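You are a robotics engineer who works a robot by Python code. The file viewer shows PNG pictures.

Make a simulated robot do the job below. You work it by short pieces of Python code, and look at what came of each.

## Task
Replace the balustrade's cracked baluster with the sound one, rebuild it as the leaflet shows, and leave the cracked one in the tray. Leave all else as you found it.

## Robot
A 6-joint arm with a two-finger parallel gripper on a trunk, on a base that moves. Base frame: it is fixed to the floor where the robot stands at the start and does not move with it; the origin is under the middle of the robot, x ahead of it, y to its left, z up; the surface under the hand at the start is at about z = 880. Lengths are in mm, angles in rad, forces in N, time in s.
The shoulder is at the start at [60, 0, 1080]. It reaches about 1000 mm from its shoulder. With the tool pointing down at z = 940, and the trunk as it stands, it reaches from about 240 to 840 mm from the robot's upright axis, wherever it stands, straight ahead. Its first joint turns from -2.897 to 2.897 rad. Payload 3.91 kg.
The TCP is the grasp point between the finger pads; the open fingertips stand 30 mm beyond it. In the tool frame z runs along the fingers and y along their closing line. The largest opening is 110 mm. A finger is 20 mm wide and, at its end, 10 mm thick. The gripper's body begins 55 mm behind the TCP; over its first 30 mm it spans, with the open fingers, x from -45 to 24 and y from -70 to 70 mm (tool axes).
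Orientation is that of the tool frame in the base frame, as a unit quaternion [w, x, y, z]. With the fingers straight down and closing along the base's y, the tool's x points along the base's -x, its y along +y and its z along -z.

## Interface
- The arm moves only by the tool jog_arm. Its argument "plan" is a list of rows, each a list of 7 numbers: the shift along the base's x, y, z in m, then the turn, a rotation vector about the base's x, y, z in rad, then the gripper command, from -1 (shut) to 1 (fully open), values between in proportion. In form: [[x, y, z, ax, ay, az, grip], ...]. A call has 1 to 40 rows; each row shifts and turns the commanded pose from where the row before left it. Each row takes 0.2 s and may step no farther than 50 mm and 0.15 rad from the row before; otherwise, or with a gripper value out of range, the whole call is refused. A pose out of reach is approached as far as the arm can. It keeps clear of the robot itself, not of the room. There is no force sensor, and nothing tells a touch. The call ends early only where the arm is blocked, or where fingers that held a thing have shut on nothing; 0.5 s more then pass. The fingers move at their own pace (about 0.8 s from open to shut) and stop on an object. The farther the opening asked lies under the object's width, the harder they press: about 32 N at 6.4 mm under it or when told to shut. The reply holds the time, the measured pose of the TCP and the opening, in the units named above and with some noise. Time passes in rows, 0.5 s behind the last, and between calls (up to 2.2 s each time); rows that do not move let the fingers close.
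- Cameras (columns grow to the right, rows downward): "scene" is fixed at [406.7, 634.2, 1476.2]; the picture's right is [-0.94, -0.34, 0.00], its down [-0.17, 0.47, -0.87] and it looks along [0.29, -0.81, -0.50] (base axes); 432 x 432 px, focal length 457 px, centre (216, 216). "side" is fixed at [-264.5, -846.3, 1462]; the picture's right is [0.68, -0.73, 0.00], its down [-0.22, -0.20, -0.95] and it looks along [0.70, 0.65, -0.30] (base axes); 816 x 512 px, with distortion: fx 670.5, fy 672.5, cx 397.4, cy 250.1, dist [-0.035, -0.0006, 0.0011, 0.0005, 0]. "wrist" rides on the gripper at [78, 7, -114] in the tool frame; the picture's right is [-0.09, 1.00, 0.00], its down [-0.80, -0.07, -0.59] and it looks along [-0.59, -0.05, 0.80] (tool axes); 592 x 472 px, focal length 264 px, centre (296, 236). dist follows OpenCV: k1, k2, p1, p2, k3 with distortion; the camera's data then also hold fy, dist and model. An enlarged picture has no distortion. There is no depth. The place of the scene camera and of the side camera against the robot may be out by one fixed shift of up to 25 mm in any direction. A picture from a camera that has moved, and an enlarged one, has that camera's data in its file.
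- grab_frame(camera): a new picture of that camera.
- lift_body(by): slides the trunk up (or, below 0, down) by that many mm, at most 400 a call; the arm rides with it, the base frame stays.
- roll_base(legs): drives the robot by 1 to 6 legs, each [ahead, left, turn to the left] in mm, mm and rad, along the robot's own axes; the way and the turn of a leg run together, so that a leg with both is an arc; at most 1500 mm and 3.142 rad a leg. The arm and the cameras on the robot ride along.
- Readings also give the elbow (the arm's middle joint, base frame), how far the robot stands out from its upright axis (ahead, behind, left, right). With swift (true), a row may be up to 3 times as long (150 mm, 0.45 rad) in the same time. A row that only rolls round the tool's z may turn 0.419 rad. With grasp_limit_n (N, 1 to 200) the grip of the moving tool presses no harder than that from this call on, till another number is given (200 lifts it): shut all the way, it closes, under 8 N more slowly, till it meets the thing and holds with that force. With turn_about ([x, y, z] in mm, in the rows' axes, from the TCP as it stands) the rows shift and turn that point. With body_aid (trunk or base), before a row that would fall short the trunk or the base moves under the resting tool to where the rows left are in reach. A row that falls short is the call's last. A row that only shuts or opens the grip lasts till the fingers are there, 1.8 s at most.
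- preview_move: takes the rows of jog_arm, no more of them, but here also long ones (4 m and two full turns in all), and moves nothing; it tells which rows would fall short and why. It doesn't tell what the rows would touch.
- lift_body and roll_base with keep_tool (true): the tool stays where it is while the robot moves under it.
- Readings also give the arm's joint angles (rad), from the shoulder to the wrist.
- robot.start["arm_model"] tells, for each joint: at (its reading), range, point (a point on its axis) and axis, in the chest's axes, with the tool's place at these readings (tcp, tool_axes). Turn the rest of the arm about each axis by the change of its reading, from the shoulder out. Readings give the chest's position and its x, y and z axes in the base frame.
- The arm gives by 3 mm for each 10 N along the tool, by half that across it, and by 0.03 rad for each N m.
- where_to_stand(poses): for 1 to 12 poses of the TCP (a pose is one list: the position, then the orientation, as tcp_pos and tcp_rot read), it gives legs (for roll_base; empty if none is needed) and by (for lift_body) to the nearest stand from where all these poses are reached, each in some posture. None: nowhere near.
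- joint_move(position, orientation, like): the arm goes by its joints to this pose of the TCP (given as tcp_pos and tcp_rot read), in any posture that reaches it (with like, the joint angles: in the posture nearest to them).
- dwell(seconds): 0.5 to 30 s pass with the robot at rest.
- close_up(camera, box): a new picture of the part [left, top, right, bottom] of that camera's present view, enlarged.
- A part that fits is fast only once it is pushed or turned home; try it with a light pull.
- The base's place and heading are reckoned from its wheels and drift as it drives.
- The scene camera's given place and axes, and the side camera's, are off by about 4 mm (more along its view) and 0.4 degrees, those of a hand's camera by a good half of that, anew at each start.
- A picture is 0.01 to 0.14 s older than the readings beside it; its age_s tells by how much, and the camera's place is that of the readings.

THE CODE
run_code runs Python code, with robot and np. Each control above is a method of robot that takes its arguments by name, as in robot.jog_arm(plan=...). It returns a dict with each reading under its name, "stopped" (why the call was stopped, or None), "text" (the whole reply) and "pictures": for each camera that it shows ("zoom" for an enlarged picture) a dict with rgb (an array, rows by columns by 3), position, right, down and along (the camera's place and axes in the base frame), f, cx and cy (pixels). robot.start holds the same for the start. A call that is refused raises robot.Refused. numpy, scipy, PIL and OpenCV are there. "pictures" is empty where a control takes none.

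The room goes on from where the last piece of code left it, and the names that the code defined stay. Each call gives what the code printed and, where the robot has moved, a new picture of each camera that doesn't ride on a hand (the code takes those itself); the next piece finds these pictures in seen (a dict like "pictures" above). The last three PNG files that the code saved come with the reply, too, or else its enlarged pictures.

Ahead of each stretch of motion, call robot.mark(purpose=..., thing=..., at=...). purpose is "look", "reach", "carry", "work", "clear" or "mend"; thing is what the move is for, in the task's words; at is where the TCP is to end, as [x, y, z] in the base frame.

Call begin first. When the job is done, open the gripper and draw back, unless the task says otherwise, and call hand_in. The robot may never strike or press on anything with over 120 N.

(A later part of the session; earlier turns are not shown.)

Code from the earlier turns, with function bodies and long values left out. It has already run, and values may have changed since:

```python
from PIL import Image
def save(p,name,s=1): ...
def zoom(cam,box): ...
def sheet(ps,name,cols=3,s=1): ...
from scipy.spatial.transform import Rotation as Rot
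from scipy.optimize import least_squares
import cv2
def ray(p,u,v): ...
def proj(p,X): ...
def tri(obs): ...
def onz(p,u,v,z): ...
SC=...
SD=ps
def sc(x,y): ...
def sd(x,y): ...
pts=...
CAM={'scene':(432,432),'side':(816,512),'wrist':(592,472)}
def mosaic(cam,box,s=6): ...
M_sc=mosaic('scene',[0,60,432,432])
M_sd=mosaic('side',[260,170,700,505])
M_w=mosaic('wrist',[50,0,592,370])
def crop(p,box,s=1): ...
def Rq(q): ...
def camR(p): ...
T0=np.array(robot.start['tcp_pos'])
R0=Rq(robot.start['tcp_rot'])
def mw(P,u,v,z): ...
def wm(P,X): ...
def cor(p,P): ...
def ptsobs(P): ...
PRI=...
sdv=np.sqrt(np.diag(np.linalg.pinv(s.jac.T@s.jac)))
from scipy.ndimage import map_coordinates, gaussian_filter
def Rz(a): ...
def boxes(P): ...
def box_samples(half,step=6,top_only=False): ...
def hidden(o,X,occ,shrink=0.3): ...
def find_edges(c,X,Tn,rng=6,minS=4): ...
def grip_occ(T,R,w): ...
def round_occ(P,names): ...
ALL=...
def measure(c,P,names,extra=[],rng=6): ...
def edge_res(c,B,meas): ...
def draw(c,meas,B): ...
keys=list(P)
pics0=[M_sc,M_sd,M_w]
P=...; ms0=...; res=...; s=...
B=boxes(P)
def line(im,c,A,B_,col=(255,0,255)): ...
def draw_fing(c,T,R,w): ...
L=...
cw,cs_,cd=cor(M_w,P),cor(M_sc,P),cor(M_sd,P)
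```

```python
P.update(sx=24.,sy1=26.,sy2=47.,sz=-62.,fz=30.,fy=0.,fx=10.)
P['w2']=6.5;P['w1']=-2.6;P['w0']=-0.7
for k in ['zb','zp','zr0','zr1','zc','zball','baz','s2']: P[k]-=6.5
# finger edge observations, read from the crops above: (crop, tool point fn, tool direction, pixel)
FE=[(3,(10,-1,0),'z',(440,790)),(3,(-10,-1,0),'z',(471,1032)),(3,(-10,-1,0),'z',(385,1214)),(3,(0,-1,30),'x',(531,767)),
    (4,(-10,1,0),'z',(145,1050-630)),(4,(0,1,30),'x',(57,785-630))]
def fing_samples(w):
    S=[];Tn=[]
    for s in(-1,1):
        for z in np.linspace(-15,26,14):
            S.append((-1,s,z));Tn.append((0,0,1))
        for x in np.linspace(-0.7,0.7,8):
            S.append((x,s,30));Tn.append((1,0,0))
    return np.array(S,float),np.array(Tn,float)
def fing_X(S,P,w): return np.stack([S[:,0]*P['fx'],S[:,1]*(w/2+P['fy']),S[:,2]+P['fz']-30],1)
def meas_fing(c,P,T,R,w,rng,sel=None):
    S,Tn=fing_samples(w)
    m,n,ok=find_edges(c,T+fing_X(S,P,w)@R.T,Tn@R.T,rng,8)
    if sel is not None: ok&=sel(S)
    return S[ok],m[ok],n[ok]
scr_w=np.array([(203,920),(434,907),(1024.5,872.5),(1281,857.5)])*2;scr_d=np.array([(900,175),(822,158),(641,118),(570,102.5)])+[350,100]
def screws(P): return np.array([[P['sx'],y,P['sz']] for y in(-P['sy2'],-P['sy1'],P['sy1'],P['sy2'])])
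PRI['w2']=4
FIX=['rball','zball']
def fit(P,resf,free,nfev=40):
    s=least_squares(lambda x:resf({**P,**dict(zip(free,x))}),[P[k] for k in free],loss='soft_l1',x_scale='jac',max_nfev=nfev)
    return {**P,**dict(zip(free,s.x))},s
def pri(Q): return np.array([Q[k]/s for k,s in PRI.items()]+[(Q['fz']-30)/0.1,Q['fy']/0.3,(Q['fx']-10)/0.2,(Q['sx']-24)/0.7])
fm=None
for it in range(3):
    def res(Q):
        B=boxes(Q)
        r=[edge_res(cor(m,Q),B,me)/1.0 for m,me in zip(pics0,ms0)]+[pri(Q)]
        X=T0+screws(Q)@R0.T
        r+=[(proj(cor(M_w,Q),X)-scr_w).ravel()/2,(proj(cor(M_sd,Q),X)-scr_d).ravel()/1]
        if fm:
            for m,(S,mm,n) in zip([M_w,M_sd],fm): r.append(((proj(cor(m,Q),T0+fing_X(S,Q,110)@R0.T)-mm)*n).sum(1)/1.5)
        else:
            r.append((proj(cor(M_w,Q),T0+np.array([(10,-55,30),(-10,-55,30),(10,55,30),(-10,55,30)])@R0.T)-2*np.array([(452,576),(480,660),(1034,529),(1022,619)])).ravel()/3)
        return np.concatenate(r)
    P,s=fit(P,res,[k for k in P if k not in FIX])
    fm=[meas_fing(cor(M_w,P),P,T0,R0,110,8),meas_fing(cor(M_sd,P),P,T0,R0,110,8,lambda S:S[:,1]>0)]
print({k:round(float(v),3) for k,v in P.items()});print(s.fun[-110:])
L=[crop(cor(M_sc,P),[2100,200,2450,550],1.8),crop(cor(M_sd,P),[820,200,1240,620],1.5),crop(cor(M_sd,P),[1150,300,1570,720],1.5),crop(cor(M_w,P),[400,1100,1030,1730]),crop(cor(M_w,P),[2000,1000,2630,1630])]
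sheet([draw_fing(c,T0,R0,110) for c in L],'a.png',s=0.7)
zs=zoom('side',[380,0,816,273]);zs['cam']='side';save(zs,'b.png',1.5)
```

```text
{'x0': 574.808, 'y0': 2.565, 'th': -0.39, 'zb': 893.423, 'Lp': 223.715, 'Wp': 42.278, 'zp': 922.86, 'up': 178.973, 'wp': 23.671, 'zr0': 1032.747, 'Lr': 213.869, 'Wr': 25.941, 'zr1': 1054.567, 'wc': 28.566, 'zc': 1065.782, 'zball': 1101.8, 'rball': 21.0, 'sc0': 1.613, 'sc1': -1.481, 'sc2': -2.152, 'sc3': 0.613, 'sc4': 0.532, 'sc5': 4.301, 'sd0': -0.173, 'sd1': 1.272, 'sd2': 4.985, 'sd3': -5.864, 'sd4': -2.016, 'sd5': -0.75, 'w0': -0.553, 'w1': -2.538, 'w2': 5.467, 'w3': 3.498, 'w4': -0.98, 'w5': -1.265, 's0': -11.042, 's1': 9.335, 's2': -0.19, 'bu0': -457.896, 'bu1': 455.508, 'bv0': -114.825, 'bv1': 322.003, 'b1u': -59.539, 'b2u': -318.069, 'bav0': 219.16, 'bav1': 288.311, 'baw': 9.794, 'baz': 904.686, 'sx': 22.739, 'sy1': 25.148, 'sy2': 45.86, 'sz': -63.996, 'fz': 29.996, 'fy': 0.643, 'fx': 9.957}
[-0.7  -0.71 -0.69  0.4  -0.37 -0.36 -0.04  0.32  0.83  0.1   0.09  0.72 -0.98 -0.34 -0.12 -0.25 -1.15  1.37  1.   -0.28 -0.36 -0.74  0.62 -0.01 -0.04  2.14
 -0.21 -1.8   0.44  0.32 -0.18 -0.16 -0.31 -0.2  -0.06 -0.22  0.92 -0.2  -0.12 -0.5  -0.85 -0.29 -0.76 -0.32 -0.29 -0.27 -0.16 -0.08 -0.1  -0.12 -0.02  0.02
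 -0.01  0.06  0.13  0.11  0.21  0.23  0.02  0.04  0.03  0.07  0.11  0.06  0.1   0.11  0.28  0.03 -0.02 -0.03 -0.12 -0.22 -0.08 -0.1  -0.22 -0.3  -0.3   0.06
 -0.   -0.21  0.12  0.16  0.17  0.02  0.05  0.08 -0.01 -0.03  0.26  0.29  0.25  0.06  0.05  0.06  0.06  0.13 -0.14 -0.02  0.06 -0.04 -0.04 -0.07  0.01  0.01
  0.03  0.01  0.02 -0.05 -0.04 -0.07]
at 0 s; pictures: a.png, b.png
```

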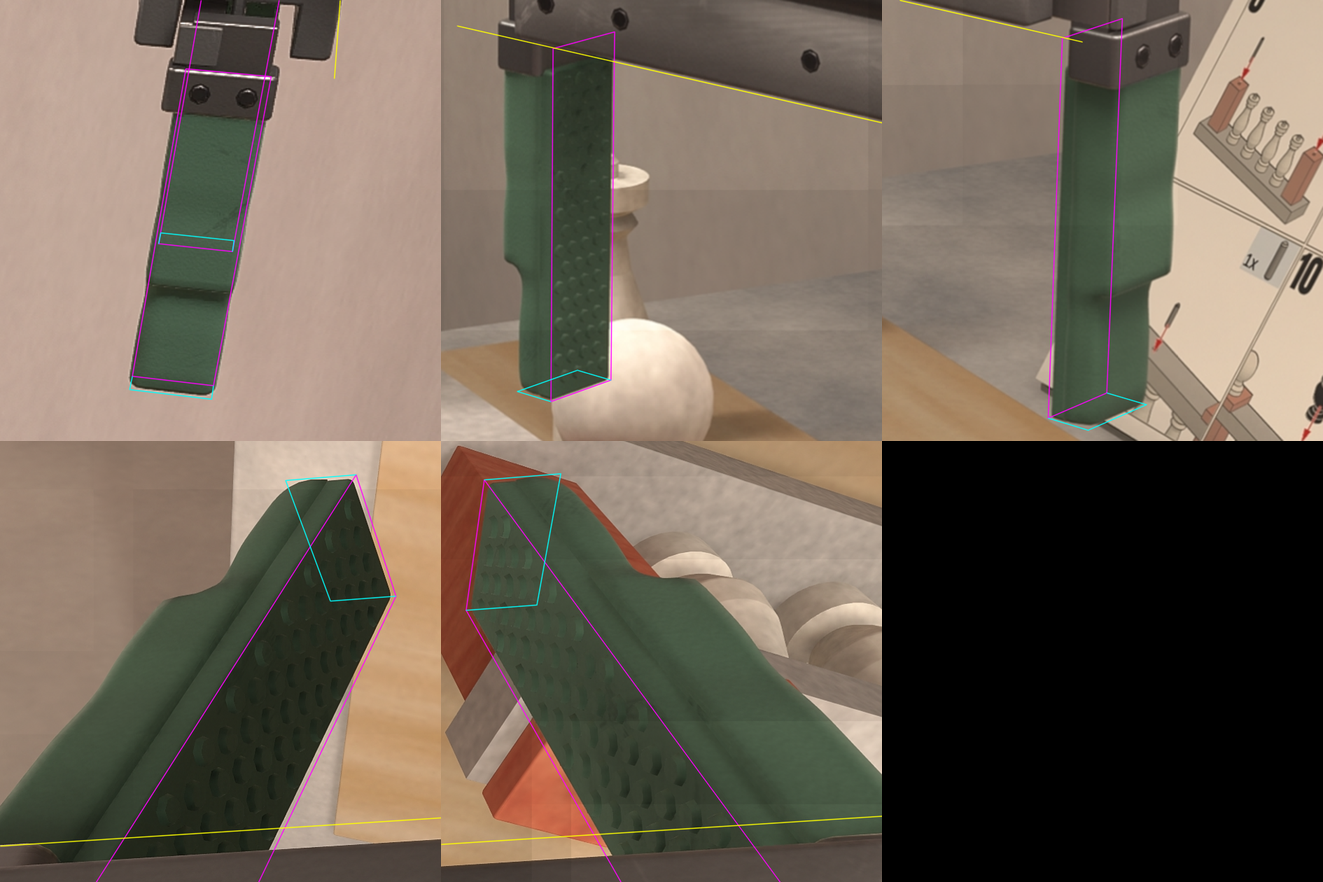

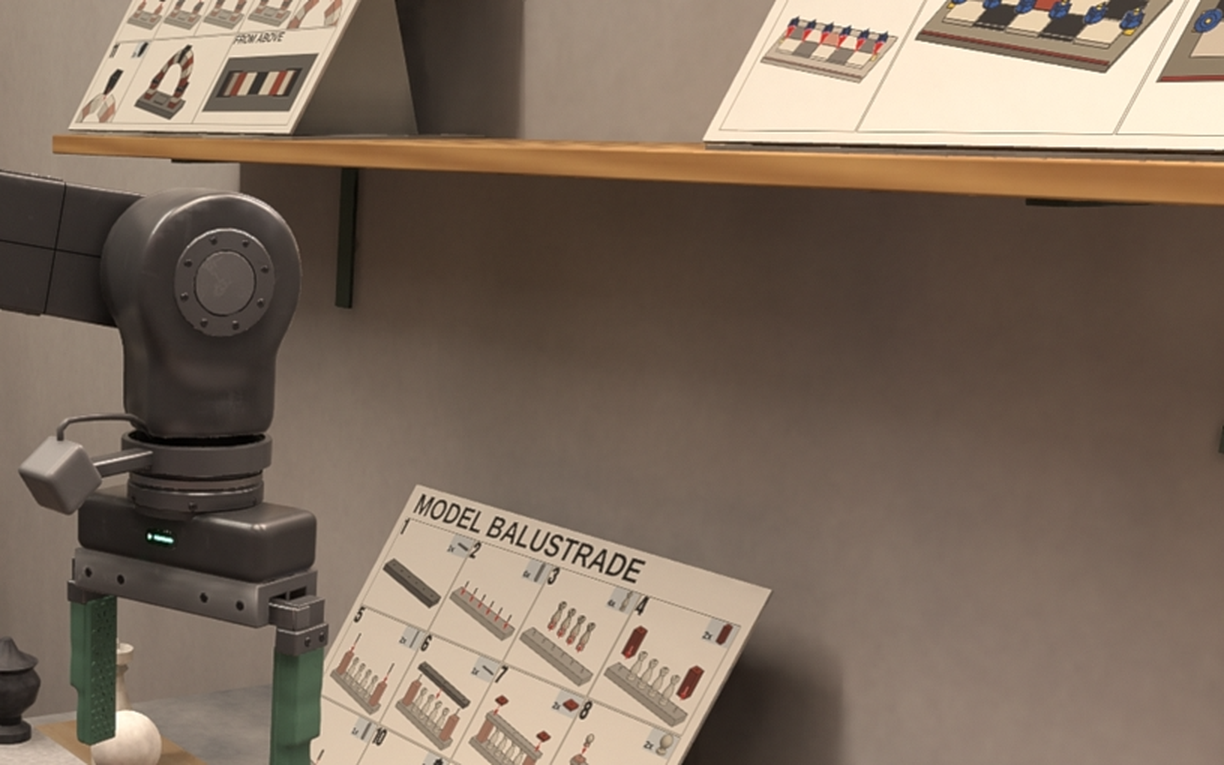

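```python
cs_,cd=cor(M_sc,P),cor(M_sd,P)
def onv(p,u,v,vv):
    o,d=ray(p,u,v);n=mw(P,0,1,0)-mw(P,0,0,0);return wm(P,o+d*((mw(P,0,vv,0)-o)@n)/(d@n))
print('spare',wm(P,tri([(cs_,6*2,680*2),(cd,350+631,100+250)])[0]), wm(P,onz(cs_,42*2,838*2,P['zb'])))
for p in SC:p['cam']='scene'
for p in SD:p['cam']='side'
def cc(o): return (cor(o[0],P),o[1],o[2])
for k,o in {**pts,'tray3':(sc(898,1040),sd(320,1102)),'tray4':(sc(1238,1011),sd(458,1369))}.items():
    X,e=tri([cc(a) for a in o]);print(k,wm(P,X),e)
print('leaflet',[wm(P,tri([(cs_,a[0]*2,a[1]*2),(cd,b[0]*2,b[1]*2)])[0]) for a,b in [((401,139),(1203,121)),((536,467),(982,533))]])
print('rack',wm(P,onz(cs_,413*2,755*2,P['zb']+16)),wm(P,onz(cs_,30*2,1004*2,P['zb']+16)))
print('wall',wm(P,onz(cd,1205*2,488*2,884)))
z=cor(zs,P)
for vv in (250,300,510):print(vv,onv(z,53/1.5,153/1.5,vv),onv(z,1220/1.5,204/1.5,vv),onv(z,345/1.5,168/1.5,vv))
def quat(R):
    q=Rot.from_matrix(R).as_quat();return [float(q[3]),float(q[0]),float(q[1]),float(q[2])]
RD=np.diag([-1.,1,-1])
def ori(lean=0,yaw=0):
    # tool y along -v, tool x along -u; lean tips the fingers toward +u; yaw about z
    return Rz(P['th']+np.pi/2+yaw)@Rot.from_rotvec([0,-lean,0]).as_matrix()@RD
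print(ori(),ori(0.5))
C=T0.copy();CR=R0.copy();G=110.
def prev(way):
    rows=[];c,cr=C,CR
    for p,R in way:
        rows.append([*((p-c)/1000),*Rot.from_matrix(R@cr.T).as_rotvec(),1]);c,cr=p,R
    print(robot.preview_move(plan=np.array(rows).tolist())['text'])
g=lambda *a:mw(P,*a)
prev([(g(-179,0,1165),ori()),(g(-360,0,945),ori()),(g(179,0,1165),ori()),(g(405,-40,1140),ori()),(g(405,-40,940),ori()),(g(-189,254,1130),ori()),(g(-189,254,940),ori())])
```

```text
spare [ 323.89  243.17 1009.54] [329.52 243.7  893.42]
ballL [ 178.97   -0.06 1104.47] [0.15, 0.15]
ballR [-179.14    0.01 1104.67] [0.05, 0.05]
urntop [  -0.04   -0.27 1124.91] [0.25, 0.25]
capL near-in [ 150.24  -28.46 1066.12] [0.03, 0.03]
capL near-out [ 207.3   -28.92 1066.02] [0.38, 0.38]
capR near-in [-149.92  -28.51 1065.72] [0.16, 0.16]
capR near-out [-207.93  -28.04 1065.57] [0.11, 0.11]
batten1 [-56.64 296.19 897.16] [0.74, 0.74]
tray [-483.99  520.64  920.48] [0.76, 0.76]
tray2 [-293.29  378.35  921.14] [0.11, 0.11]
tray3 [-291.21  518.2   921.73] [1.26, 1.26]
tray4 [-484.42  377.29  921.36] [0.93, 0.93]
leaflet [array([-173.94,  499.4 , 1144.9 ]), array([-172.7 ,  352.61,  885.99])]
rack [149.94 122.94 909.42] [393.33 122.99 909.42]
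wall [-175.69  540.56  884.  ]
250 [ 472.79  250.   1424.79] [-611.07  250.   1425.63] [  -0.38  250.   1423.71]
300 [ 582.33  300.   1422.39] [-577.23  300.   1423.29] [  76.11  300.   1421.24]
510 [1042.38  510.   1412.32] [-435.1   510.   1413.47] [ 397.37  510.   1410.85]
[[-0.38 -0.93  0.  ]
 [-0.93  0.38  0.  ]
 [ 0.    0.   -1.  ]] [[-0.33 -0.93  0.18]
 [-0.81  0.38  0.44]
 [-0.48  0.   -0.88]]
every row is in reach
at 0 s; pictures: scene, side
```

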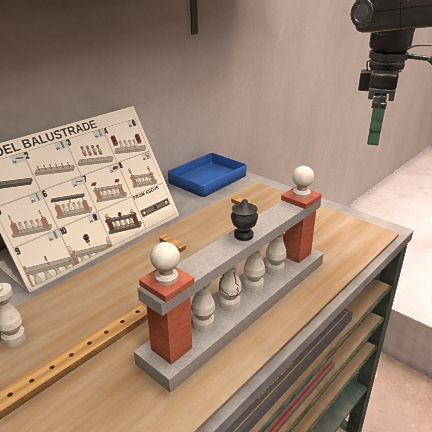

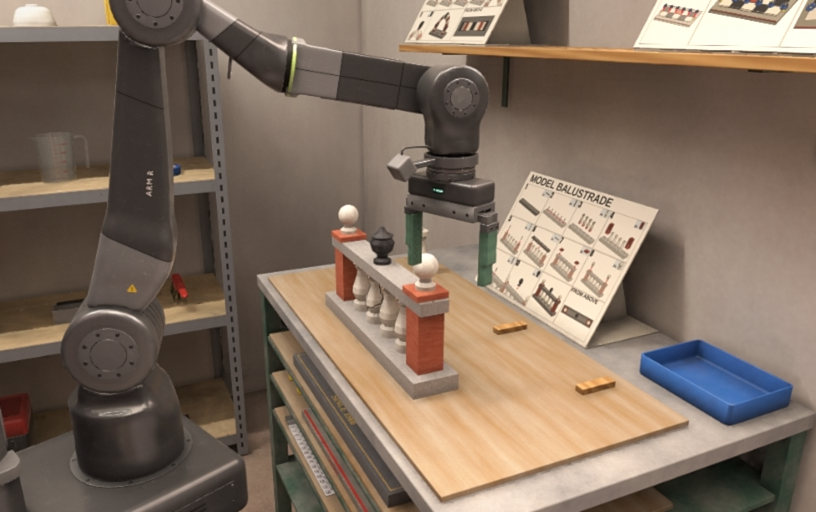

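```python
P['zball']=1104.6
for ln in (0.55,0.65,0.75,0.85):
    print('lean',ln)
    Rb=ori(ln,-np.pi/2)
    prev([(g(33,0,1040),Rb),(g(33,0,1090),Rb),(g(-380,430,1070),ori(ln,-np.pi/2-0.2)),(g(-380,430,1000),ori(ln,-np.pi/2-0.2))])
    prev([(g(33,0,1040),Rb),(g(326,244,1080),ori(ln,-np.pi/2+0.55)),(g(326,244,1010),ori(ln,-np.pi/2+0.55))])
```

```text
lean 0.55
would fall short: row 3, 4 (row 3: joint 3 at its end (1 is at the shoulder); short by 50.0 mm and 0.017 rad; no clear posture reaches the last pose from here; it does with the base 71.0 mm ahead and -71.0 to the left; with body_aid the robot looks for a place from which the rows are in reach)
would fall short: row 2, 3 (row 2: joint 3 at its end (1 is at the shoulder); short by 16.0 mm and 0.017 rad; another posture of the arm reaches the last pose; with body_aid the robot looks for a place from which the rows are in reach)
lean 0.65
would fall short: row 3, 4 (row 3: joint 3 at its end (1 is at the shoulder); short by 26.0 mm and 0.017 rad; no clear posture reaches the last pose from here; it does with the base 100.0 mm ahead and 0.0 to the left; with body_aid the robot looks for a place from which the rows are in reach)
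every row is in reach
lean 0.75
would fall short: row 3 (row 3: joint 3 at its end (1 is at the shoulder); short by 5.0 mm and 0.0 rad; another posture of the arm reaches the last pose; with body_aid the robot looks for a place from which the rows are in reach)
every row is in reach
lean 0.85
every row is in reach
every row is in reach
at 0 s; pictures: scene, side
```

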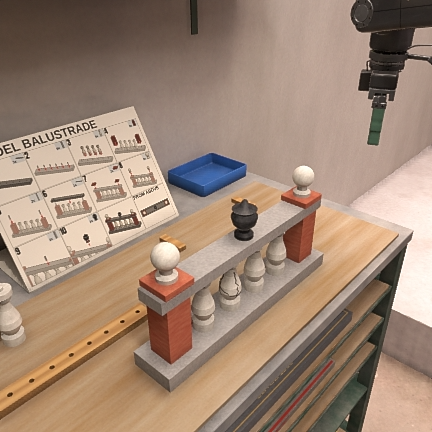

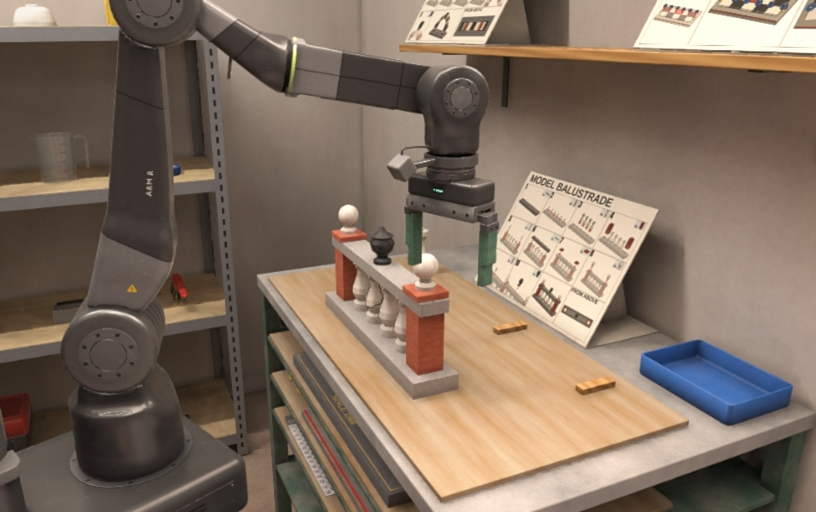

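```python
from scipy.spatial.transform import Slerp
from scipy.ndimage import gaussian_filter1d
LOG=[]
def W(p,R=None,w=None,v=200,r=30): return dict(p=np.array(p,float),R=R,w=w,v=v,r=r)
def plan(way,acc=450,wmax=0.62):
    pts=[C.copy()];Rs=[CR.copy()];ws=[G];vs=[];rs=[0]
    for k in way:
        pts.append(k['p']);Rs.append(Rs[-1] if k['R'] is None else k['R']);ws.append(ws[-1] if k['w'] is None else k['w']);vs.append(k['v']);rs.append(k['r'])
    pts=np.array(pts);n=len(way);rs[-1]=0
    Ls=np.maximum(np.linalg.norm(np.diff(pts,axis=0),axis=1),1e-2);S=np.r_[0,np.cumsum(Ls)]
    s=np.linspace(0,S[-1],3000);lin=lambda s:np.stack([np.interp(s,S,pts[:,k]) for k in range(3)],-1)
    X=lin(s)
    for i in range(1,n):
        r=min(rs[i],Ls[i-1]*(0.5 if rs[i-1]>0 else 1),Ls[i]*(0.5 if rs[i+1]>0 else 1))
        if r>0:
            m=np.abs(s-S[i])<r;t=((s[m]-S[i]+r)/(2*r))[:,None]
            X[m]=(1-t)**2*lin(S[i]-r)+2*t*(1-t)*pts[i]+t**2*lin(S[i]+r)
    sl=Slerp(S,Rot.from_matrix(np.array(Rs)));RR=sl(s)
    da=(RR[1:]*RR[:-1].inv()).magnitude();dx=np.linalg.norm(np.diff(X,axis=0),axis=1)
    ds=np.maximum(np.maximum(dx,da*200/wmax),1e-9)
    v=np.array(vs,float)[np.clip(np.searchsorted(S,s)-1,0,n-1)];v[0]=v[-1]=0
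    for i in range(1,len(v)): v[i]=min(v[i],np.sqrt(v[i-1]**2+2*acc*ds[i-1]))
    for i in range(len(v)-2,-1,-1): v[i]=min(v[i],np.sqrt(v[i+1]**2+2*acc*ds[i]))
    t=np.r_[0,np.cumsum(2*ds/(v[1:]+v[:-1]))];N=max(1,int(np.ceil(t[-1]/0.2)))
    sk=np.clip(np.interp(np.linspace(0,t[-1],N+1),t,s),0,S[-1])
    Xk=np.stack([np.interp(sk,s,X[:,k]) for k in range(3)],-1);Rk=sl(sk);wk=np.interp(sk,S,ws)
    rows=np.c_[np.diff(Xk,axis=0)/1000,(Rk[1:]*Rk[:-1].inv()).as_rotvec(),np.clip(wk[1:]/55-1,-1,1)]
    return rows,pts[-1],Rs[-1],ws[-1]
def report(r):
    global last,T,R
    last=r;T=np.array(r['tcp_pos']);R=Rq(r['tcp_rot'])
    LOG.append(dict(C=C.copy(),CR=CR.copy(),T=T,R=R,w=r['grip_width'],q=r['joint angles'],t=r['clock']))
    e=Rot.from_matrix(R@CR.T).as_rotvec()*1000@Rz(P['th'])
    print(f"t={r['clock']} stop={r['stopped']} uvz={wm(P,T)} err={wm(P,T)-wm(P,C)} rot_err(u,v,z mrad)={e[[1,0,2]]} w={r['grip_width']} trunk={r['trunk travel left (down, up)']}")
def go(*way,**kw):
    global C,CR,G
    rows,p,Rr,w=plan(way)
    assert len(rows)<=40,len(rows)
    r=robot.jog_arm(plan=rows.tolist(),**kw);C,CR,G=p,Rr,w
    report(r)
    if r['stopped']: print(r['text']);raise RuntimeError('stopped')
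    return r
def grip(w,**kw):
    global G
    r=robot.jog_arm(plan=[[0,0,0,0,0,0,w/55-1]],**kw);G=w;report(r);return r
def mark(purpose,thing,at): robot.mark(purpose=purpose,thing=thing,at=[round(float(a),1) for a in at])
CR=RD.copy()
mark('reach','right ball finial',g(-179,0,1118))
r=go(W(g(-179,0,1166),ori(),70))
print(r['text'],r['pictures'].keys())
w1=robot.grab_frame(camera='wrist')['pictures']['wrist'];save(w1,'a.png',2)
print(R.T@(w1['position']-T),R.T@camR(w1)*100)
```

```text
t=3.5 stop=None uvz=[-179.27   -0.42 1166.4 ] err=[-0.27 -0.42  0.4 ] rot_err(u,v,z mrad)=[-0.55 -2.77  2.73] w=71.2 trunk=[-495.0, 45.0]
clock: 3.5
tcp_pos: [506.3, -163.1, 1166.4]
tcp_rot: [-0.001, -0.558, 0.83, -0.001]
grip_width: 71.2
joint angles: [0.209, 0.414, 0.0, 1.36, -0.002, 1.368, -1.393]
elbow: [184.1, -29.3, 1495.5]
joints allow a turn about the tool's z of: [4.363, -1.571]
trunk travel left (down, up): [-495.0, 45.0]
robot x, y, heading: [-0.2, -0.7, 0.0]
stands out: [568.0, 280.0, 280.0, 280.0]
chest position: [1.4, -0.8, 1079.0]
chest axes: [[1.0, 0.0, -0.0008], [0.0, 1.0, 0.0004], [0.0008, -0.0004, 1.0]] dict_keys([])
[  77.24    6.38 -115.99] [[ -8.67 -80.07 -59.28]
 [ 99.62  -7.08  -5.  ]
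 [ -0.2  -59.49  80.38]]
at 4 s; pictures: scene, side, a.png
```

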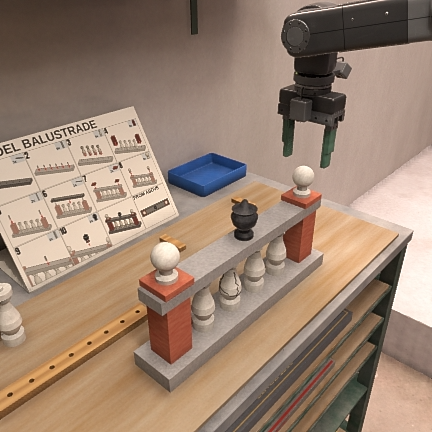

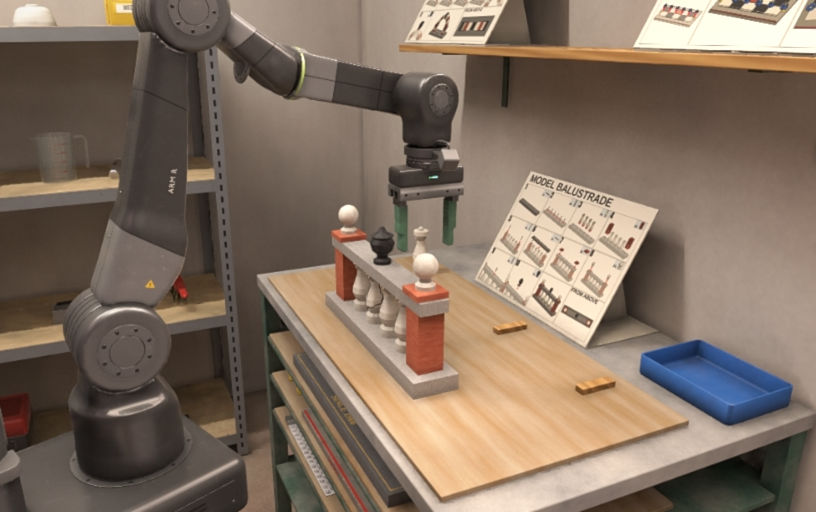

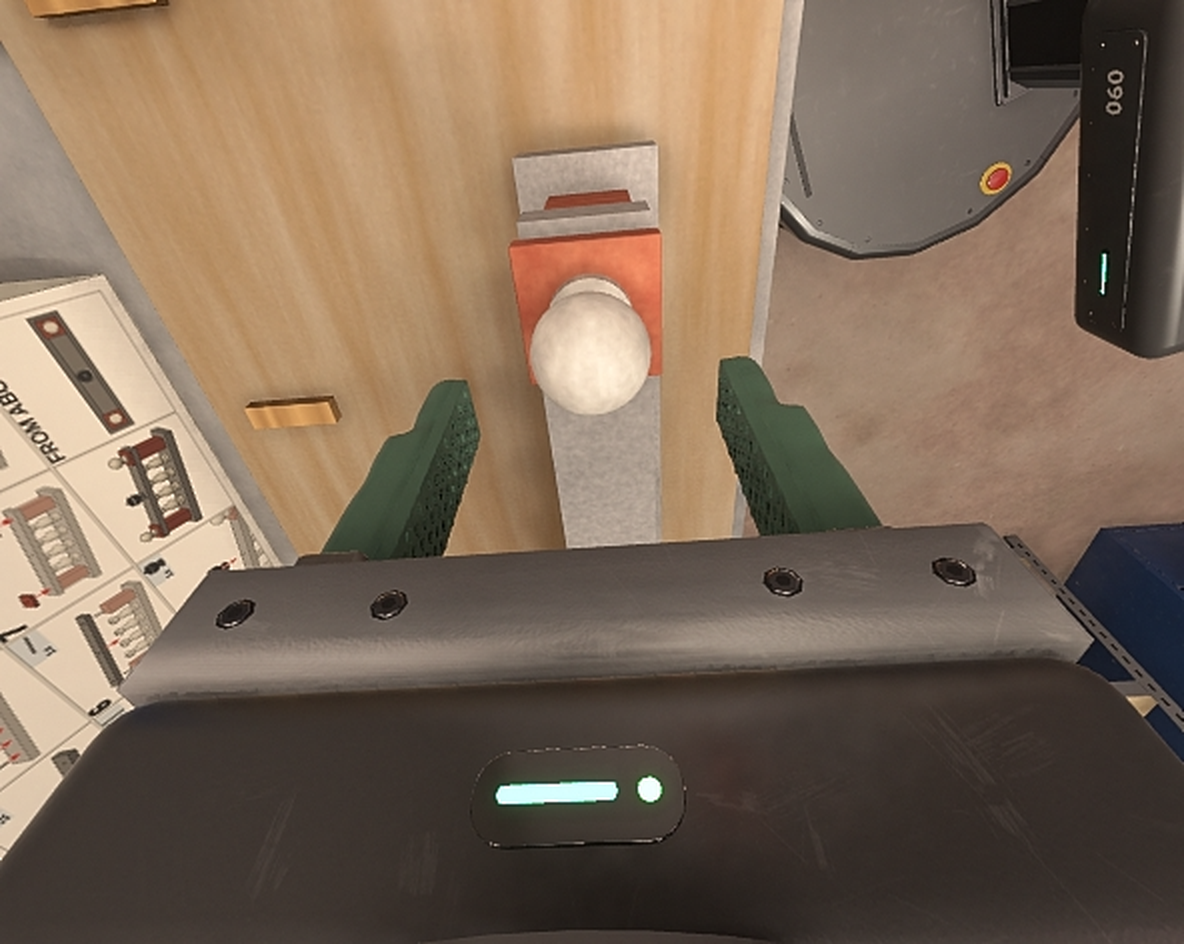

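```python
RAW={'scene':{**robot.start['pictures']['scene'],'cam':'scene'},'side':{**robot.start['pictures']['side'],'cam':'side'}}
def prep(m):
    m['g']=cv2.GaussianBlur(m['rgb'].astype(np.float32),(0,0),0.8);return m
def look(cam,Xs,pad=8,s=6):
    if cam=='wrist': base={**robot.grab_frame(camera='wrist')['pictures']['wrist'],'cam':'wrist'}
    else: base=RAW[cam]
    a=proj(cor(base,P),np.array(Xs));W_,H_=CAM[cam]
    lo=np.maximum(a.min(0)-pad,0);hi=np.minimum(a.max(0)+pad,[W_,H_])
    return prep(mosaic(cam,[*lo,*hi],s))
def cube(c,h): return [np.array(c)+Rz(P['th'])@(np.array([i,j,k])*np.array(h)[[1,0,2]]) for i in(-1,1) for j in(-1,1) for k in(-1,1)]
MR0=R0.T@camR(cor(M_w,P));Mt0=R0.T@(cor(M_w,P)['position']-T0);print(Mt0)
for i in range(6):P[f'm{i}']=0.
def st_cam(st,P,pic=None):
    c=cor(st['w'] if pic is None else pic,P);k=st['id'];d=np.array([P.get(f'k{k}_{i}',0.) for i in range(6)])
    Rr=Rot.from_rotvec(d[3:]*1e-3).as_matrix()@camR(c);c['position']=c['position']+d[:3];c['right'],c['down'],c['along']=Rr.T
    return c
def cam_tool(c,P):
    d=np.array([P[f'm{i}'] for i in range(6)])
    Rt=camR(c)@(Rot.from_rotvec(d[3:]*1e-3).as_matrix()@MR0).T
    return c['position']-Rt@(Mt0+d[:3]),Rt
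def st_tool(st,P): return cam_tool(st_cam(st,P),P)
ST=[dict(id=0,w=M_w,T=T0,R=R0,gw=110.,names=list(ALL),side=M_sd,C=T0,CR=RD)]
def station(names,box=[100,0,420,280],s=3,**kw):
    st=dict(id=len(ST),w=prep(mosaic('wrist',box,s)),T=T.copy(),R=R.copy(),gw=last['grip_width'],names=list(names),C=C.copy(),CR=CR.copy(),**kw)
    for i in range(6):P[f"k{st['id']}_{i}"]=0.
    ST.append(st);return st
for i in range(6):P[f'k0_{i}']=0.
st=station(ALL,[0,0,420,280],4)
st['side']=look('side',cube(T+[0,0,15],[30,70,75]));st['scene']=look('scene',cube(T+[0,0,15],[30,70,75]))
Tt,Rt=st_tool(st,P);print(wm(P,Tt))
sheet([draw_fing(cor(st['side'],P),Tt,Rt,71),draw_fing(cor(st['scene'],P),Tt,Rt,71)],'a.png',2)
c=st_cam(st,P);me=measure(c,P,ALL,grip_occ(Tt,Rt,71),12)
im=draw(c,me,boxes(P));Image.fromarray(draw_fing({**c,'rgb':im},Tt,Rt,71)).save('b.png')
```

```text
[  74.53    5.75 -109.14]
[-180.5    -0.48 1167.56]
at 4 s; pictures: a.png, b.png
```

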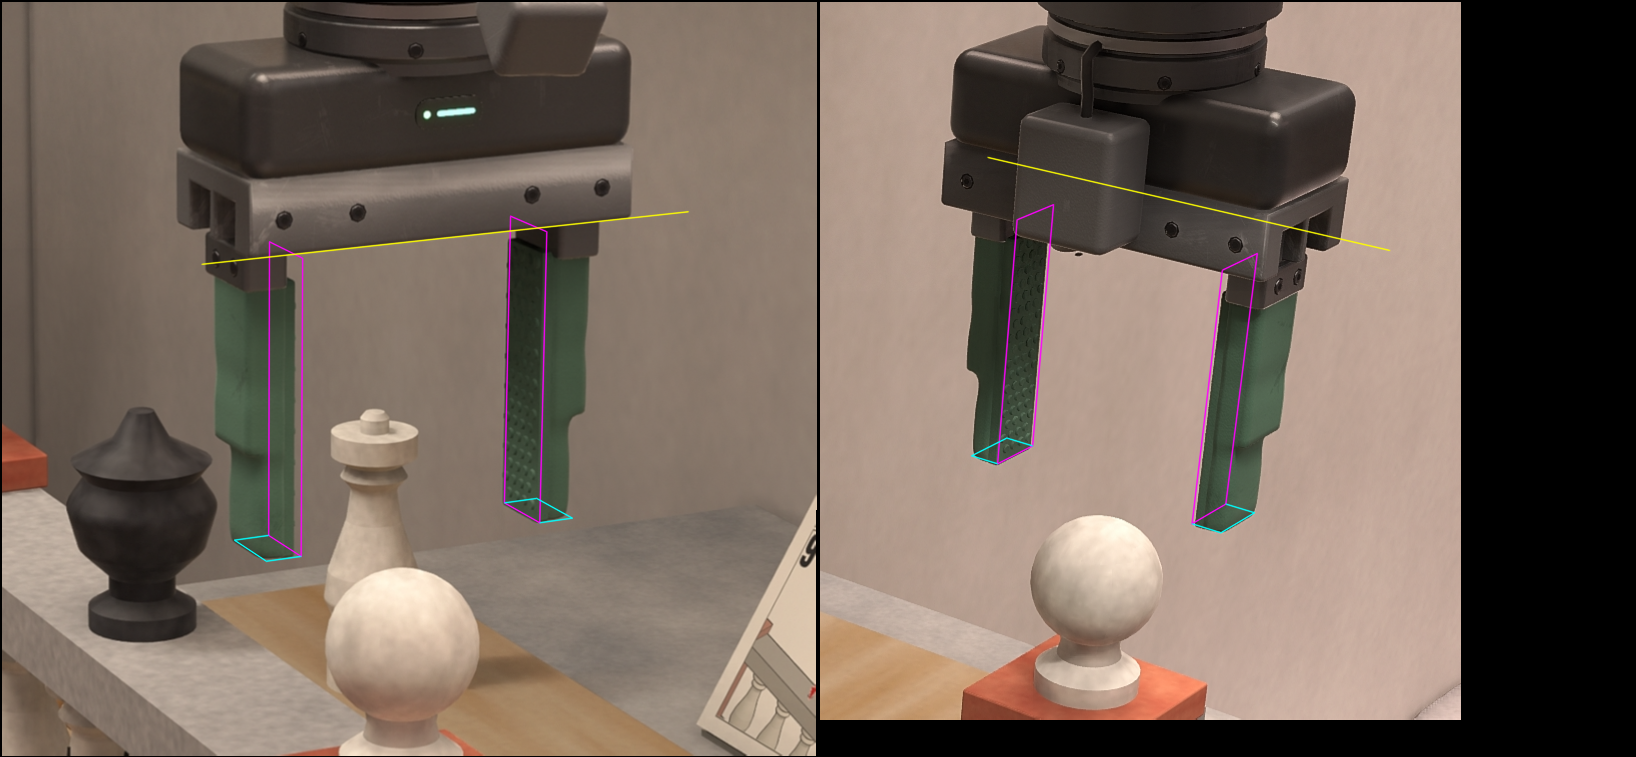

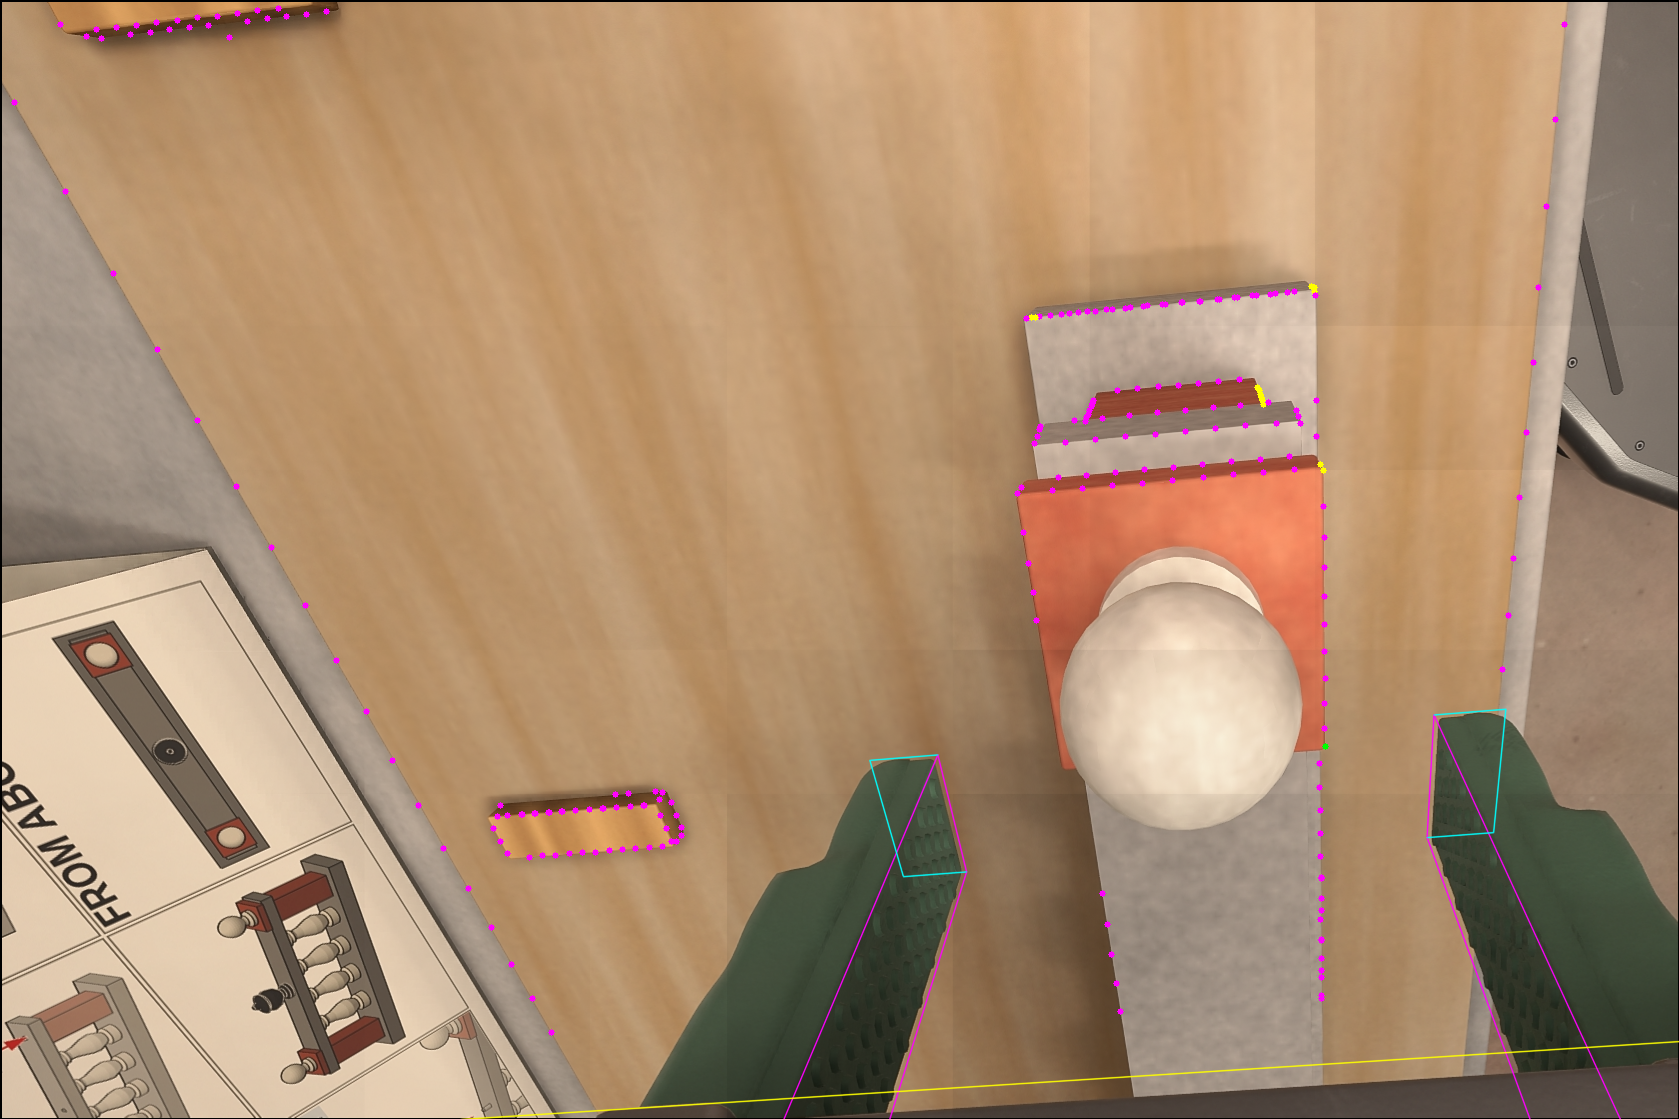

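```python
def localize(st,rngs=(14,8,4,3),extra=[]):
    global P
    free=[f"k{st['id']}_{i}" for i in range(6)]
    for rng in rngs:
        Tt,Rt=st_tool(st,P)
        st['me']=measure(st_cam(st,P),P,st['names'],grip_occ(Tt,Rt,st['gw'])+extra,rng);B=boxes(P)
        P,s=fit(P,lambda Q:np.r_[edge_res(st_cam(st,Q),B,st['me'])/(rng/4),[Q[k]/3 for k in free]],free)
    Tt,Rt=st_tool(st,P)
    print('st',st['id'],'n',len(s.fun),'med',round(np.median(np.abs(s.fun))*rng/4,2),'delta',s.x,'tool uvz',wm(P,Tt),'minus cmd',wm(P,Tt)-wm(P,st['C']),'rot',(Rot.from_matrix(Rt@st['CR'].T).as_rotvec()*1000@Rz(P['th']))[[1,0,2]])
localize(ST[1]);localize(ST[0],(4,3))
wd=max(st['side']['rgb'].shape[1],st['scene']['rgb'].shape[1])
ST[0]['scr']=[(M_sd,1,[0,1,2,3],scr_d)]
ST[1]['scr']=[(st['side'],1,[3,2,1,0],np.array([(284,219.5),(357.5,212.5),(532,194.5),(601.5,187.5)])),(st['scene'],-1,[0,2,3],np.array([(966.5-wd,181.5),(1172-wd,230),(1235.5-wd,244.5)]))]
for s_ in ST:
    Tt,Rt=st_tool(s_,P);s_['fm']=meas_fing(st_cam(s_,P),P,Tt,Rt,s_['gw'],6);P[f"gw{s_['id']}"]=s_['gw']
ST[0]['fd']=fm[1]
def pri(Q): return np.array([Q[k]/s for k,s in PRI.items()]+[(Q['fz']-30)/0.05,(Q['fy']-0.6)/0.5,(Q['fx']-10)/0.2,(Q['sx']-23)/2])
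def bres(Q):
    B=boxes(Q);r=[edge_res(cor(m,Q),B,me)/1.0 for m,me in zip(pics0[:2],ms0[:2])]+[pri(Q)]
    for st in ST:
        c=st_cam(st,Q);Tt,Rt=cam_tool(c,Q);k=st['id']
        if 'me' in st: r.append(edge_res(c,B,st['me']))
        r.append([Q[f'k{k}_{i}']/(0.4 if i<3 else 1.0) for i in range(6)])
        r.append((Tt-st['T'])/0.5);r.append(Rot.from_matrix(Rt@st['R'].T).as_rotvec()/0.002)
        for pic,sg,idx,uv in st.get('scr',[]): r.append((proj(cor(pic,Q),Tt+(screws(Q)[idx]*[sg,1,1])@Rt.T)-uv).ravel())
        if k==0: r.append((proj(c,Tt+screws(Q)@Rt.T)-scr_w).ravel()/2)
        if 'fm' in st:
            S,mm,n=st['fm'];r.append(((proj(c,Tt+fing_X(S,Q,Q[f'gw{k}'])@Rt.T)-mm)*n).sum(1)/2);r.append([(Q[f'gw{k}']-st['gw'])/0.2])
        if 'fd' in st:
            S,mm,n=st['fd'];r.append(((proj(cor(M_sd,Q),Tt+fing_X(S,Q,110)@Rt.T)-mm)*n).sum(1)/2)
    return np.concatenate(r)
def bundle():
    global P
    P,s=fit(P,bres,[k for k in P if k not in FIX])
    print({k:round(float(v),4 if k=='th' else 2) for k,v in P.items()})
    for st in ST:
        Tt,Rt=st_tool(st,P);print(st['id'],wm(P,Tt),'-cmd',wm(P,Tt)-wm(P,st['C']),'-read',wm(P,Tt)-wm(P,st['T']),'rot-cmd',(Rot.from_matrix(Rt@st['CR'].T).as_rotvec()*1000@Rz(P['th']))[[1,0,2]])
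bundle()
def sphere_obs(c,X,r,rng,a0=-0.6,a1=3.74):
    d=X-c['position'];D=np.linalg.norm(d);d/=D;e1=np.cross(d,[0,0,1]);e1/=np.linalg.norm(e1);e2=np.cross(e1,d)
    a=np.linspace(a0,a1,60)[:,None];N=np.cos(a)*e1+np.sin(a)*e2;Tn=-np.sin(a)*e1+np.cos(a)*e2
    m,n,ok=find_edges(c,X-d*r*r/D+N*r*np.sqrt(1-r*r/D/D),Tn,rng,6)
    return np.array([ray(c,*q)[1] for q in m[ok]])
def fit_sphere(cs,X,r=21):
    for rng in (10,4,3):
        O=[sphere_obs(c,X,r,rng) for c in cs]
        s=least_squares(lambda x:np.concatenate([np.linalg.norm(np.cross(x[:3]-c['position'],d),axis=1)-x[3] for c,d in zip(cs,O)])/0.1,[*X,r],loss='soft_l1');X,r=s.x[:3],s.x[3]
    return X,r,np.median(np.abs(s.fun))*0.1
cs_,cd=cor(M_sc,P),cor(M_sd,P)
for cs,u in [([cs_,cd],179),([cs_,cd],-179),([cs_,cd,st_cam(ST[1],P)],-179)]:
    X,r_,e=fit_sphere(cs,g(u,0,P['zc']+38.8));print(wm(P,X),r_,e)
```

```text
st 1 n 241 med 0.31 delta [ 0.26  1.14 -0.48  1.23  1.62  0.57] tool uvz [-179.29   -0.93 1167.11] minus cmd [-0.29 -0.93  1.11] rot [1.71 0.68 3.84]
st 0 n 215 med 0.13 delta [-0.    0.04  0.21 -0.21  0.2  -0.11] tool uvz [-351.69  -53.85 1185.59] minus cmd [ 0.   -0.03  0.19] rot [-1.74  0.49 -0.11]
{'x0': 575.26, 'y0': 2.06, 'th': -0.3902, 'zb': 893.33, 'Lp': 223.49, 'Wp': 42.21, 'zp': 922.77, 'up': 178.82, 'wp': 23.65, 'zr0': 1032.56, 'Lr': 213.62, 'Wr': 25.88, 'zr1': 1054.41, 'wc': 28.59, 'zc': 1065.64, 'zball': 1104.6, 'rball': 21.0, 'sc0': 1.6, 'sc1': -1.69, 'sc2': -1.31, 'sc3': 0.53, 'sc4': 0.88, 'sc5': 4.5, 'sd0': -0.5, 'sd1': 1.22, 'sd2': 5.73, 'sd3': -5.95, 'sd4': -1.67, 'sd5': -0.4, 'w0': -0.63, 'w1': -2.16, 'w2': 6.49, 'w3': 3.31, 'w4': -0.46, 'w5': -0.42, 's0': -10.46, 's1': 9.09, 's2': -0.42, 'bu0': -457.49, 'bu1': 455.3, 'bv0': -114.68, 'bv1': 321.75, 'b1u': -59.56, 'b2u': -317.88, 'bav0':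 218.92, 'bav1': 287.99, 'baw': 9.72, 'baz': 904.61, 'sx': 22.82, 'sy1': 25.13, 'sy2': 45.8, 'sz': -63.85, 'fz': 30.0, 'fy': 0.57, 'fx': 9.98, 'm0': 0.13, 'm1': -0.03, 'm2': 0.3, 'm3': -0.08, 'm4': -2.1, 'm5': -0.12, 'k0_0': -0.28, 'k0_1': -0.01, 'k0_2': 0.23, 'k0_3': -0.82, 'k0_4': 0.37, 'k0_5': -0.05, 'k1_0': 0.08, 'k1_1': 0.22, 'k1_2': -0.33, 'k1_3': 0.39, 'k1_4': 0.58, 'k1_5': 0.05, 'gw0': 110.05, 'gw1': 71.14}
0 [-351.39  -53.74 1185.16] -cmd [ 0.02  0.54 -0.24] -read [ 0.02  0.54 -0.24] rot-cmd [ 0.19 -0.07 -0.54]
1 [-179.13   -1.02 1166.79] -cmd [-0.42 -0.49  0.79] -read [-0.15 -0.06  0.39] rot-cmd [ 1.24 -1.54  2.82]
[ 178.76    0.03 1104.04] 20.813340178409486 0.034655920530743956
[-178.94    0.   1104.11] 20.81252180158641 0.033754098056475
[-178.9     0.04 1104.12] 20.808409220389805 0.05567785390638669
at 4 s; pictures: none, as the robot has not moved
```

```python
mark('reach','right ball finial',g(-178.6,0.3,1118))
go(W(g(-178.6,0.3,1118),ori(),58,v=100))
grip(0)
st=station(ALL,[200,0,400,280],4);localize(st)
save(st['w'],'a.png')
```

```text
t=5.1 stop=None uvz=[-177.33    0.42 1118.3 ] err=[1.27 0.12 0.3 ] rot_err(u,v,z mrad)=[ 5.   -3.87  1.51] w=56.6 trunk=[-495.0, 45.0]
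t=5.9 stop=None uvz=[-176.71    0.6  1118.4 ] err=[1.89 0.3  0.4 ] rot_err(u,v,z mrad)=[3.32 2.23 3.17] w=40.7 trunk=[-495.0, 45.0]
st 2 n 130 med 0.2 delta [-0.38 -0.49  1.45  1.51  1.18  0.8 ] tool uvz [-178.09    0.14 1118.75] minus cmd [ 0.51 -0.16  0.75] rot [1.89 2.04 4.19]
at 6 s; pictures: scene, side, a.png
```

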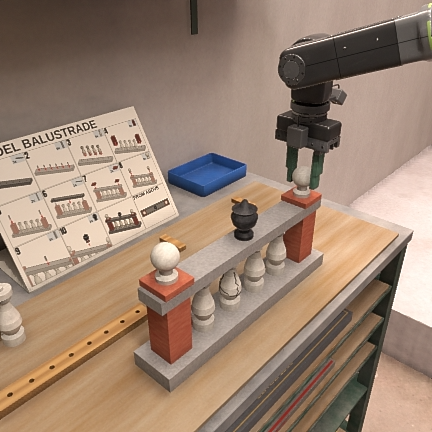

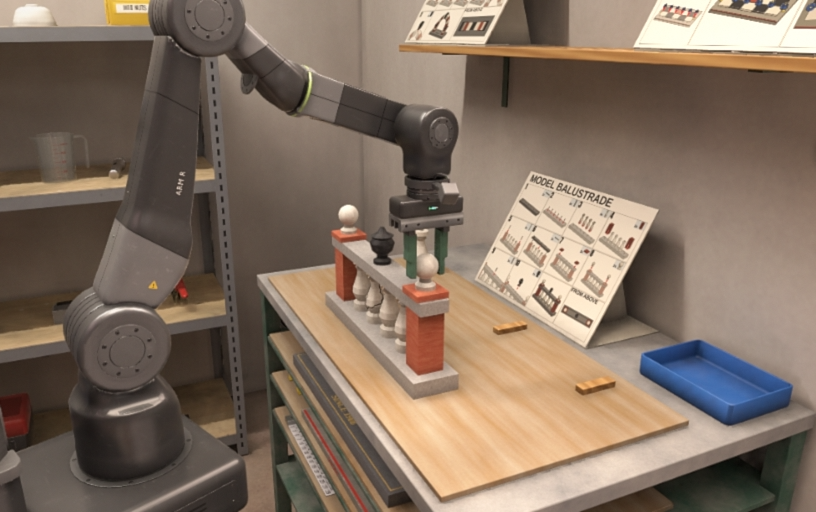

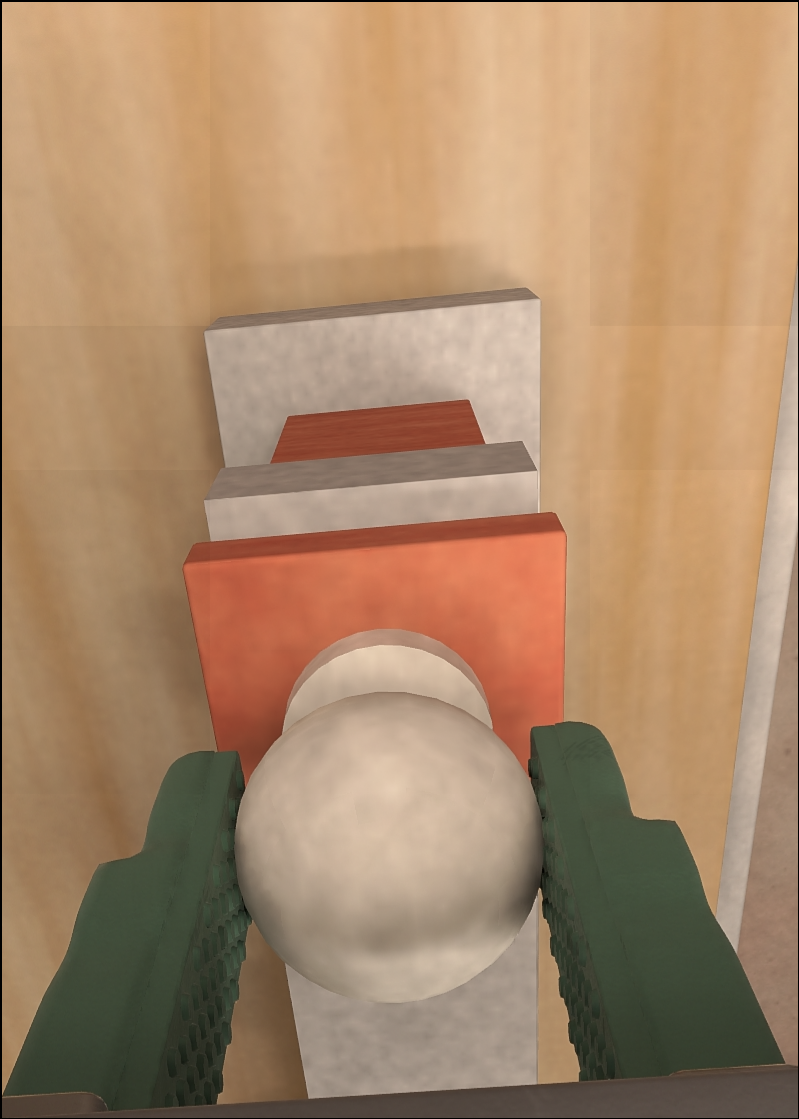

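```python
GR={'ballR':dict(C=C.copy(),CR=CR.copy(),st=st)}
mark('work','right ball finial',C+[0,0,30])
go(W(C+[0,0,9],v=18))
def two(c,h,name='a.png',s=1):
    a=look('scene',cube(c,h),2);b=look('side',cube(c,h),2);sheet([a,b],name,2,s);return cor(a,P),cor(b,P)
a,b=two(g(-179,0,1075),[30,30,35])
```

```text
t=6.9 stop=None uvz=[-176.47    0.39 1127.1 ] err=[2.13 0.09 0.1 ] rot_err(u,v,z mrad)=[3.32 2.23 3.17] w=40.7 trunk=[-495.0, 45.0]
at 7 s; pictures: scene, side, a.png
```

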